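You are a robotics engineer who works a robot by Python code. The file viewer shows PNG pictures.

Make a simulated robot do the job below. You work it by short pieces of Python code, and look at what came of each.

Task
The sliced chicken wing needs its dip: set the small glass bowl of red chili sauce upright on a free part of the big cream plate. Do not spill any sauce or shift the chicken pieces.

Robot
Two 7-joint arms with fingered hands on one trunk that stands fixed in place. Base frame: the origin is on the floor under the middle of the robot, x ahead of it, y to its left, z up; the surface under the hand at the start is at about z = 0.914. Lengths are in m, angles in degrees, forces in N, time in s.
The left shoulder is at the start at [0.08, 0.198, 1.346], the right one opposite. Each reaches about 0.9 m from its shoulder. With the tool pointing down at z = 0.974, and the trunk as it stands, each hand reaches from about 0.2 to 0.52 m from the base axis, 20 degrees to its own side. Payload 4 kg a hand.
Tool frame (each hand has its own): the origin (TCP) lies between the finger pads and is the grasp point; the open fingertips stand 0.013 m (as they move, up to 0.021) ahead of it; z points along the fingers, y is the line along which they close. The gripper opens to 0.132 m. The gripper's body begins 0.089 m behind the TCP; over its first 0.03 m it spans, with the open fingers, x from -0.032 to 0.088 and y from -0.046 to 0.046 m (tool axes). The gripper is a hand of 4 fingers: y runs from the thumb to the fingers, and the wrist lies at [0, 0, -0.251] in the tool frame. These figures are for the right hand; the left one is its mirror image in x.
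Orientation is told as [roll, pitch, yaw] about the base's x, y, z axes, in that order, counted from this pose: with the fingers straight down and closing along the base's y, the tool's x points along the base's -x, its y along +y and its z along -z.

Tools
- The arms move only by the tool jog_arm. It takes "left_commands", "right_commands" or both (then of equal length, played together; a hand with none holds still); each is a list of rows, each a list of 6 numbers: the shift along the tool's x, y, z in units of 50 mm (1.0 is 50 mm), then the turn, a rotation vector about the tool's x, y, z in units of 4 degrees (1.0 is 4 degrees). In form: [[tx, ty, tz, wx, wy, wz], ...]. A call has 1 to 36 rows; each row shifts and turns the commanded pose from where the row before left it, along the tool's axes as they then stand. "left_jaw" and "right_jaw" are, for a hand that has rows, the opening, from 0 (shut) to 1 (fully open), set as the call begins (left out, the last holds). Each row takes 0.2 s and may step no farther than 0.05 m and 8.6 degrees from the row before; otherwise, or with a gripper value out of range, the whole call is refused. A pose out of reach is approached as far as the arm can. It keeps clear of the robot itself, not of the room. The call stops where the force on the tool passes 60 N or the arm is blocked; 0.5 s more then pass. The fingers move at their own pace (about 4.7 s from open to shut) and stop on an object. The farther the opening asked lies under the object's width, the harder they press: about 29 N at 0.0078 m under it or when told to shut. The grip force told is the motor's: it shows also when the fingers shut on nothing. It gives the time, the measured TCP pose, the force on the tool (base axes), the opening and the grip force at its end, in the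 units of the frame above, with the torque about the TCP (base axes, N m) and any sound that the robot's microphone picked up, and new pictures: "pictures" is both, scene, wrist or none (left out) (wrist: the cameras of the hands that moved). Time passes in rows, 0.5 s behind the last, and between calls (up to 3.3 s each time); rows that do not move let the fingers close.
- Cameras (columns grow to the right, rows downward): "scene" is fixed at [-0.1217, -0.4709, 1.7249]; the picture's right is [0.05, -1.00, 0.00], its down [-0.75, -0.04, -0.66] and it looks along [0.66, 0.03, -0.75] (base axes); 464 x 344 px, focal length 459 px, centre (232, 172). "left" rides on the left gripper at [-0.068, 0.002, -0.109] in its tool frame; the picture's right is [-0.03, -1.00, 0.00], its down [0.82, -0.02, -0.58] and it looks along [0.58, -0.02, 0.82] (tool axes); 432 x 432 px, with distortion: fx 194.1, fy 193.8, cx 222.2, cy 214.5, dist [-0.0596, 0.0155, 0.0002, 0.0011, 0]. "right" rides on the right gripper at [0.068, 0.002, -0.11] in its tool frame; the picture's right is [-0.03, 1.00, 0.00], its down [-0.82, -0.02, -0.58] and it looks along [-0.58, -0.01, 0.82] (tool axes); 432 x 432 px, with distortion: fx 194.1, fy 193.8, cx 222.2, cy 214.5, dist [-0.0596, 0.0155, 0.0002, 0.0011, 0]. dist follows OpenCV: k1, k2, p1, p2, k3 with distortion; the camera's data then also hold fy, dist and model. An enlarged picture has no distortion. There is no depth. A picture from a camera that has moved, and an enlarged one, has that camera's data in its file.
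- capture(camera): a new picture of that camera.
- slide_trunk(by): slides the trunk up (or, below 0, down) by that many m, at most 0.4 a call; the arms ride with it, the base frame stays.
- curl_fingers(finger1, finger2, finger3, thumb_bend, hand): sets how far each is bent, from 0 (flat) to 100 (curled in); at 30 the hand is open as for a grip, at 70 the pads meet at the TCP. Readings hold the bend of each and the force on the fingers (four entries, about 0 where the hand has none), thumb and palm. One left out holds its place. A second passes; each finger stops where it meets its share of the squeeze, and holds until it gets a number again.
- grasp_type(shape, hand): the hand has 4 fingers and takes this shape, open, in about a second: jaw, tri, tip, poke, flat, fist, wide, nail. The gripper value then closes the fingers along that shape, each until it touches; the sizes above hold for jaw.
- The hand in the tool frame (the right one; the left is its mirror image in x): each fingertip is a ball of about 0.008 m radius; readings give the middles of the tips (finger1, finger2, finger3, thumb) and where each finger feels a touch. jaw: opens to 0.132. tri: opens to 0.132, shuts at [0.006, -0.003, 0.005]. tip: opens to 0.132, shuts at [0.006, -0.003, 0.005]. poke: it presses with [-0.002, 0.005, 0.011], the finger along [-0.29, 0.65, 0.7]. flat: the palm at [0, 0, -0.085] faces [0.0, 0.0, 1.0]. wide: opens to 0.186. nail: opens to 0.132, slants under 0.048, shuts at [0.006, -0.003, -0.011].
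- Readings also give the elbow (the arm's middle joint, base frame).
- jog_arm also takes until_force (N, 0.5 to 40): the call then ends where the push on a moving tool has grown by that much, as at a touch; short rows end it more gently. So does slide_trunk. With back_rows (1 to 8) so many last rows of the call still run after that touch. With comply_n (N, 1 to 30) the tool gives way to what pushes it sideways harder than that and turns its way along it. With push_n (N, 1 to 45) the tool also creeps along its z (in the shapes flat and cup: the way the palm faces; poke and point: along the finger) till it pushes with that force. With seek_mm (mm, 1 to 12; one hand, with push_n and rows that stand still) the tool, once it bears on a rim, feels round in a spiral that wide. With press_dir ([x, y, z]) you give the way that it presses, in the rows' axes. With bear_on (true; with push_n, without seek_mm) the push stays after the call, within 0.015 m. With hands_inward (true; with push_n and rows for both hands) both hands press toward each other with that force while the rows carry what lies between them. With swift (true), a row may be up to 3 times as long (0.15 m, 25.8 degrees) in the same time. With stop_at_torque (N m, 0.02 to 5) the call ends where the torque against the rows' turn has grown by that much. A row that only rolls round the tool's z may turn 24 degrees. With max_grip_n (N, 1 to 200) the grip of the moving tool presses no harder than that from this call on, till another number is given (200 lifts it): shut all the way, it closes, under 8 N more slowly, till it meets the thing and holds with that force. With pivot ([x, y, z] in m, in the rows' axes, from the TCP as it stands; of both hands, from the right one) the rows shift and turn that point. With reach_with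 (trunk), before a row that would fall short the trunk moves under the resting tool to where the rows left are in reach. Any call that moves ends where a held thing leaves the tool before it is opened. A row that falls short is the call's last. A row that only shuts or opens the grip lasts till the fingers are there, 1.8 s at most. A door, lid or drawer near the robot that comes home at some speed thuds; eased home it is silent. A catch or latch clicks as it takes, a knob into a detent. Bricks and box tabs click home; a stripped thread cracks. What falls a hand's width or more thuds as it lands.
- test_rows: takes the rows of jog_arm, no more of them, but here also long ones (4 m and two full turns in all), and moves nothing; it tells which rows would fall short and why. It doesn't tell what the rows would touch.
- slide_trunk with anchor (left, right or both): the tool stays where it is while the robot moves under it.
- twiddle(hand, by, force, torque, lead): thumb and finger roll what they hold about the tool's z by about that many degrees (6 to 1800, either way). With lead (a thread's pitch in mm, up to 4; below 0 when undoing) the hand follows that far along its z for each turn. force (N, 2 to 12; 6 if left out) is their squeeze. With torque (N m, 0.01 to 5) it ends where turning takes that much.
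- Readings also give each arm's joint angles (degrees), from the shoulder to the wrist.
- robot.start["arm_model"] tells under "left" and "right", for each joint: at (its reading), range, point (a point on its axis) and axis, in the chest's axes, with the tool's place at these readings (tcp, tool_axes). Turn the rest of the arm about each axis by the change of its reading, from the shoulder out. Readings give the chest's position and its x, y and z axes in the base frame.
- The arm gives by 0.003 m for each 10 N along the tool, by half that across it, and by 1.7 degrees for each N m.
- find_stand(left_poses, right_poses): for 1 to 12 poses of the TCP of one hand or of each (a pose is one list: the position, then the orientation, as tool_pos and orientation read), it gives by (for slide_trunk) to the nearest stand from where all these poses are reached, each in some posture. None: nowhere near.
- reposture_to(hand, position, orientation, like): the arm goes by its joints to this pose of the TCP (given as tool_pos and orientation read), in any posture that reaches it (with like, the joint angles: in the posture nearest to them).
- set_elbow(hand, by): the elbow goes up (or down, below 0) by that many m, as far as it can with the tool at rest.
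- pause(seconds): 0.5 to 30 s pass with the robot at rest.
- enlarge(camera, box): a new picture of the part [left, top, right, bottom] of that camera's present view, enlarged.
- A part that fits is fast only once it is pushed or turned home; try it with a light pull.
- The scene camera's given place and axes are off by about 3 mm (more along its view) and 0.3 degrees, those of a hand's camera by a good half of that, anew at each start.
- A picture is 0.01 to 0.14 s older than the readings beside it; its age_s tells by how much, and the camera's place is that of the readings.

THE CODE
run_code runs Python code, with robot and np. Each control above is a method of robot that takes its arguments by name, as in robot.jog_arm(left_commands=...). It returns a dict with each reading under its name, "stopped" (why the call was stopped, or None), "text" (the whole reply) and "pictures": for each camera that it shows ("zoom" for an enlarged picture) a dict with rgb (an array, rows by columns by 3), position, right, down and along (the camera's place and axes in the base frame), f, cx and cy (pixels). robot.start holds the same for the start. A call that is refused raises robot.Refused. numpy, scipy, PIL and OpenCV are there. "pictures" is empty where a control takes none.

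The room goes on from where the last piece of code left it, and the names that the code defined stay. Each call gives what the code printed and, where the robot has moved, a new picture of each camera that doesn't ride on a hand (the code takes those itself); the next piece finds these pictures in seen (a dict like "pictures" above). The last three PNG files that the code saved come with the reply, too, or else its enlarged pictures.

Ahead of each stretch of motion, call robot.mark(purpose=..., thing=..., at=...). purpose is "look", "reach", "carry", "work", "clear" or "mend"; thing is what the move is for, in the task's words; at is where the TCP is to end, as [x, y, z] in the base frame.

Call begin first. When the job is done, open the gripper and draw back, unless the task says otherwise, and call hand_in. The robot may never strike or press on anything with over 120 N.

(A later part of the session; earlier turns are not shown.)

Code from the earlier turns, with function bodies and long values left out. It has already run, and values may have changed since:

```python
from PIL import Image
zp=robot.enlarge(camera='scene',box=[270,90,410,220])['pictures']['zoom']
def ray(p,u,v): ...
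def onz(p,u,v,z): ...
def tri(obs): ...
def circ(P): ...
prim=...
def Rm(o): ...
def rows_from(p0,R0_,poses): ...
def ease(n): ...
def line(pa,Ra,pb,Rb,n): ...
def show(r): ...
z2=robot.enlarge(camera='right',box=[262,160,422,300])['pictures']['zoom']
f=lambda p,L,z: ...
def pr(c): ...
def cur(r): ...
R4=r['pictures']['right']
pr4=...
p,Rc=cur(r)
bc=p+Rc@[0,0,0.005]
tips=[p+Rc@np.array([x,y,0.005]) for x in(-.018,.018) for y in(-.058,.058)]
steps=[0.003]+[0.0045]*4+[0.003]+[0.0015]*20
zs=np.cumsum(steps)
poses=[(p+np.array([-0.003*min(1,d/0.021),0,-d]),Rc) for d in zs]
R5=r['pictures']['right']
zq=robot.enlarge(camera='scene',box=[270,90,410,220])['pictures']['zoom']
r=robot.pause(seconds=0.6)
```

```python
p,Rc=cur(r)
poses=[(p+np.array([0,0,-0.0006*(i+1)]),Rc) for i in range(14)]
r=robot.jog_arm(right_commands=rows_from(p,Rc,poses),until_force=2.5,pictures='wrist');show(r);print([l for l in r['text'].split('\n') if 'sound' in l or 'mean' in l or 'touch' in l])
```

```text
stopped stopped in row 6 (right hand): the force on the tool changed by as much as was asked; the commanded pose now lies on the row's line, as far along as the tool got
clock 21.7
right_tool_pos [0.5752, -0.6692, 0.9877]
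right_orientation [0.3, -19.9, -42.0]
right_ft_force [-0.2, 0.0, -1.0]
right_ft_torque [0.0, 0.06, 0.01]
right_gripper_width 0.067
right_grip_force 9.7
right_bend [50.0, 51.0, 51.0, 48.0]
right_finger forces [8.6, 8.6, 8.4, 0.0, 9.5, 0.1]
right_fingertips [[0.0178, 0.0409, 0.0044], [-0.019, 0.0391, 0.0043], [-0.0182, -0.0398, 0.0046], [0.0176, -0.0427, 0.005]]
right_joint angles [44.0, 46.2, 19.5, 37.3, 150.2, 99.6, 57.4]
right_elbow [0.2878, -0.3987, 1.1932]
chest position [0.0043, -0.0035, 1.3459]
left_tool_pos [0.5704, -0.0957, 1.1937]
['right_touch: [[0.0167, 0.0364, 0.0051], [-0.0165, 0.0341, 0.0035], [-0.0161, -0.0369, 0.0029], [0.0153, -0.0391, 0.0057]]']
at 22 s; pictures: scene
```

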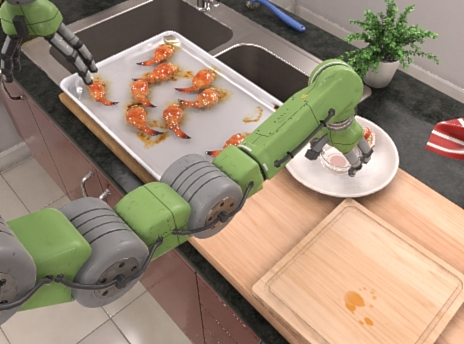

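```python
p,Rc=cur(r)
E=np.array([0.47,-0.52,1.12])
robot.mark(purpose='clear',thing='small glass bowl of red chili sauce',at=E.tolist())
P1=p-Rc[:,2]*0.11;P2=E+np.array([0.05,-0.08,0.0])
poses=[((1-s)**3*p+3*(1-s)**2*s*P1+3*(1-s)*s*s*P2+s**3*E,Rc) for s in ease(16)]
rows=rows_from(p,Rc,poses)
print(np.array([Rc.T@(q-p) for q,_ in poses[:7]]).round(4))
t=robot.test_rows(right_commands=rows)['text'];assert 'every row is in reach' in t,t
r=robot.jog_arm(right_commands=[[0]*6],right_jaw=0.78,pictures='wrist');show(r)
R6=r['pictures']['right'];Image.fromarray(R6['rgb']).resize((1080,1080),Image.LANCZOS).save('r6.png')
assert r['right_gripper_width']>0.097 and max(r['right_finger forces'])<0.6
r=robot.jog_arm(right_commands=rows,pictures='both');show(r);print([l for l in r['text'].split('\n') if 'sound' in l])
R7=r['pictures']['right'];Image.fromarray(R7['rgb']).resize((1080,1080),Image.LANCZOS).save('r7.png')
zq=robot.enlarge(camera='scene',box=[270,90,410,220])['pictures']['zoom'];Image.fromarray(zq['rgb']).resize((1392,1032),Image.LANCZOS).save('zq.png')
```

```text
[[ 0.00e+00  0.00e+00 -3.70e-03]
 [ 2.00e-04  1.00e-04 -1.38e-02]
 [ 1.00e-03  4.00e-04 -2.88e-02]
 [ 2.80e-03  1.10e-03 -4.69e-02]
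 [ 6.10e-03  2.40e-03 -6.66e-02]
 [ 1.15e-02  4.50e-03 -8.63e-02]
 [ 1.92e-02  7.30e-03 -1.05e-01]]
stopped None
clock 23.2
right_tool_pos [0.5753, -0.6694, 0.9879]
right_orientation [0.2, -20.0, -42.0]
right_ft_force [-0.2, 0.5, 0.2]
right_ft_torque [-0.01, 0.03, -0.03]
right_gripper_width 0.1006
right_grip_force 0.2
right_bend [39.0, 39.0, 39.0, 40.0]
right_finger forces [0.0, 0.0, 0.0, 0.0, 0.1, 0.0]
right_fingertips [[0.018, 0.0595, 0.0047], [-0.0181, 0.059, 0.005], [-0.0178, -0.0596, 0.0053], [0.019, -0.0598, 0.0046]]
right_joint angles [44.0, 46.1, 19.6, 37.3, 150.3, 99.6, 57.5]
right_elbow [0.2878, -0.3987, 1.1932]
chest position [0.0043, -0.0035, 1.3459]
left_tool_pos [0.5703, -0.0957, 1.1935]
stopped None
clock 26.8
right_tool_pos [0.4685, -0.5214, 1.12]
right_orientation [0.2, -20.1, -42.0]
right_ft_force [-0.3, -0.3, -0.5]
right_ft_torque [-0.01, -0.01, -0.02]
right_gripper_width 0.1011
right_grip_force 0.0
right_bend [39.0, 39.0, 39.0, 40.0]
right_finger forces [0.0, 0.0, 0.0, 0.0, 0.0, 0.1]
right_fingertips [[0.018, 0.0595, 0.0047], [-0.0181, 0.059, 0.005], [-0.0178, -0.0596, 0.0053], [0.019, -0.0598, 0.0046]]
right_joint angles [39.3, 0.5, 74.1, 60.1, 115.5, 152.2, 28.5]
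right_elbow [0.2116, -0.3064, 1.1698]
chest position [0.0043, -0.0032, 1.346]
left_tool_pos [0.5702, -0.0957, 1.1935]
[]
at 27 s; pictures: scene, r6.png, r7.png, zq.png
```

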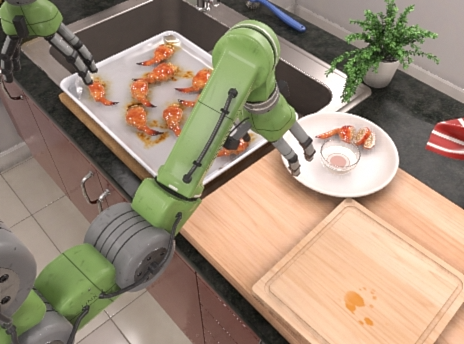

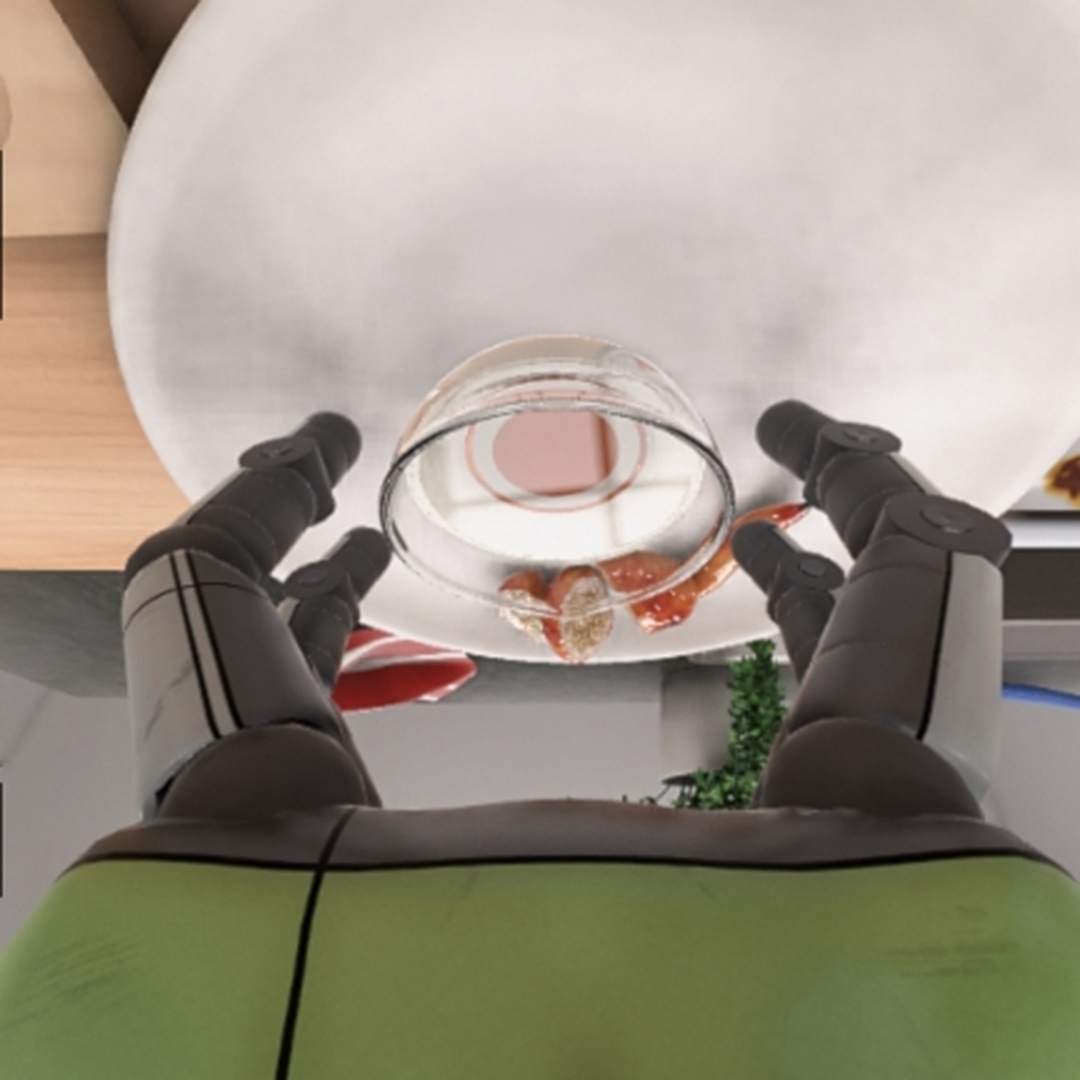

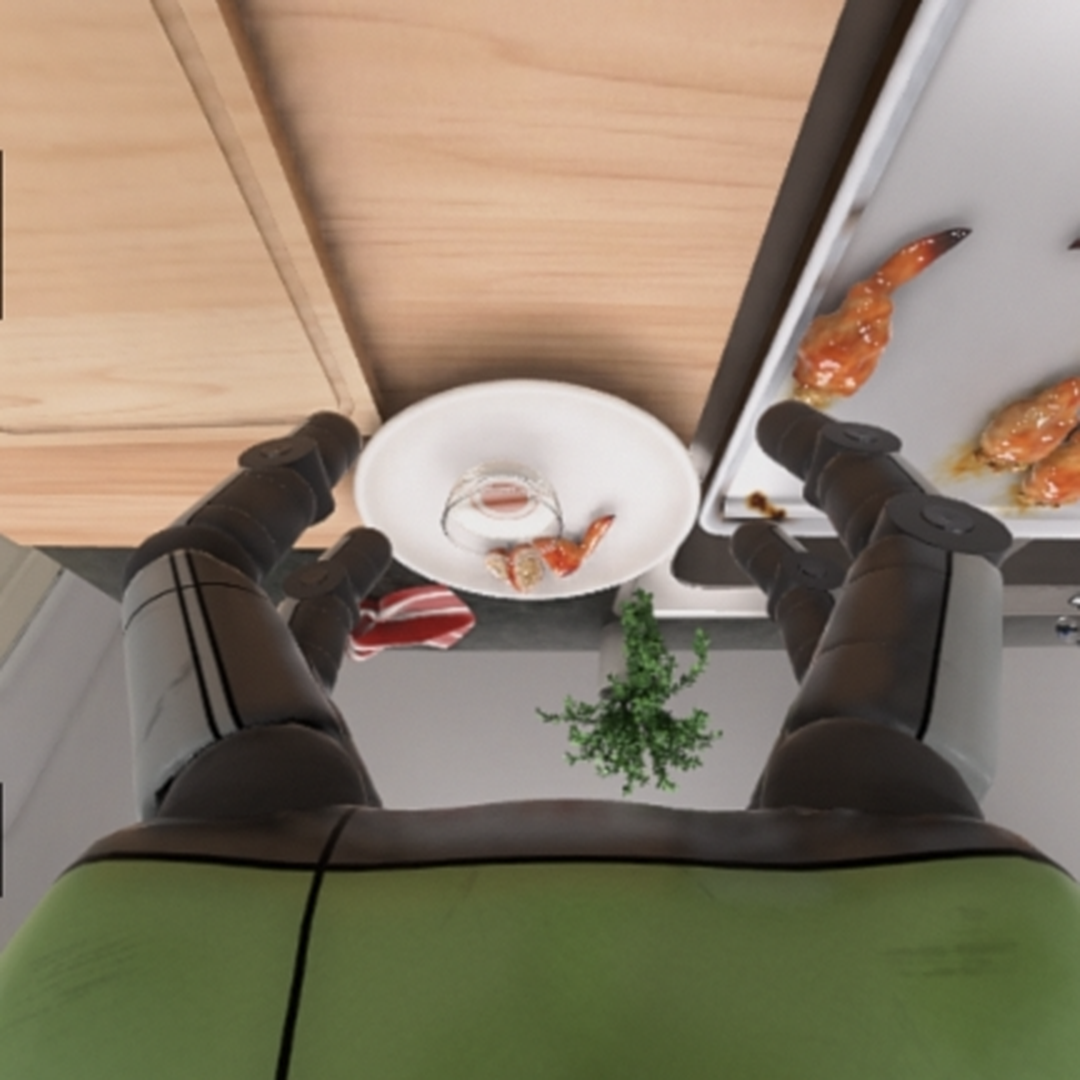

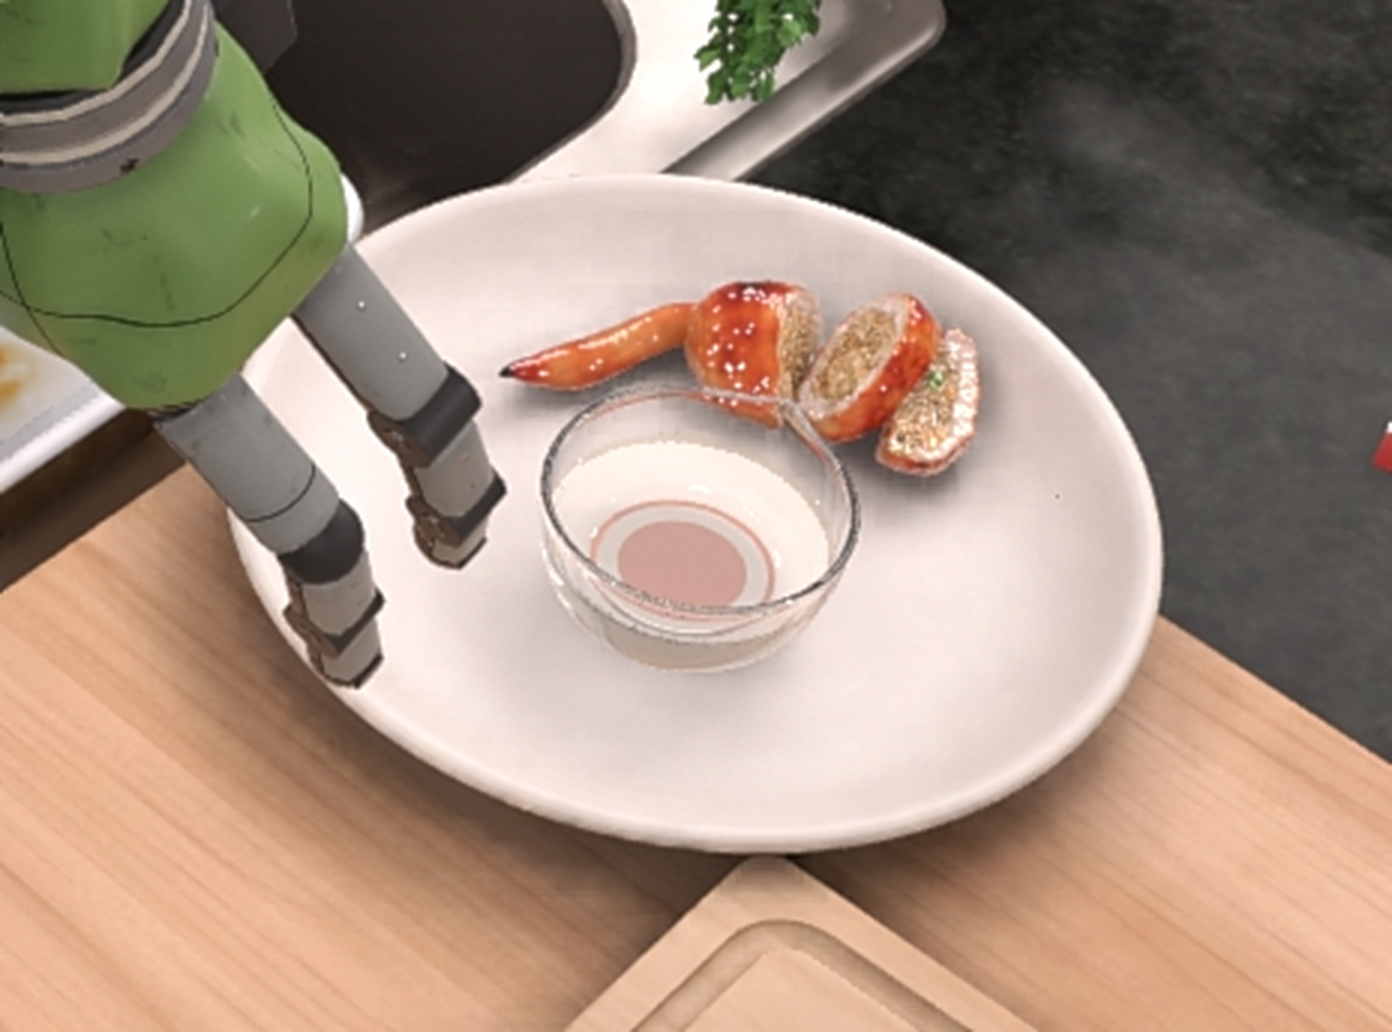

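Request:
hand_in()

```text
Handed in.
```

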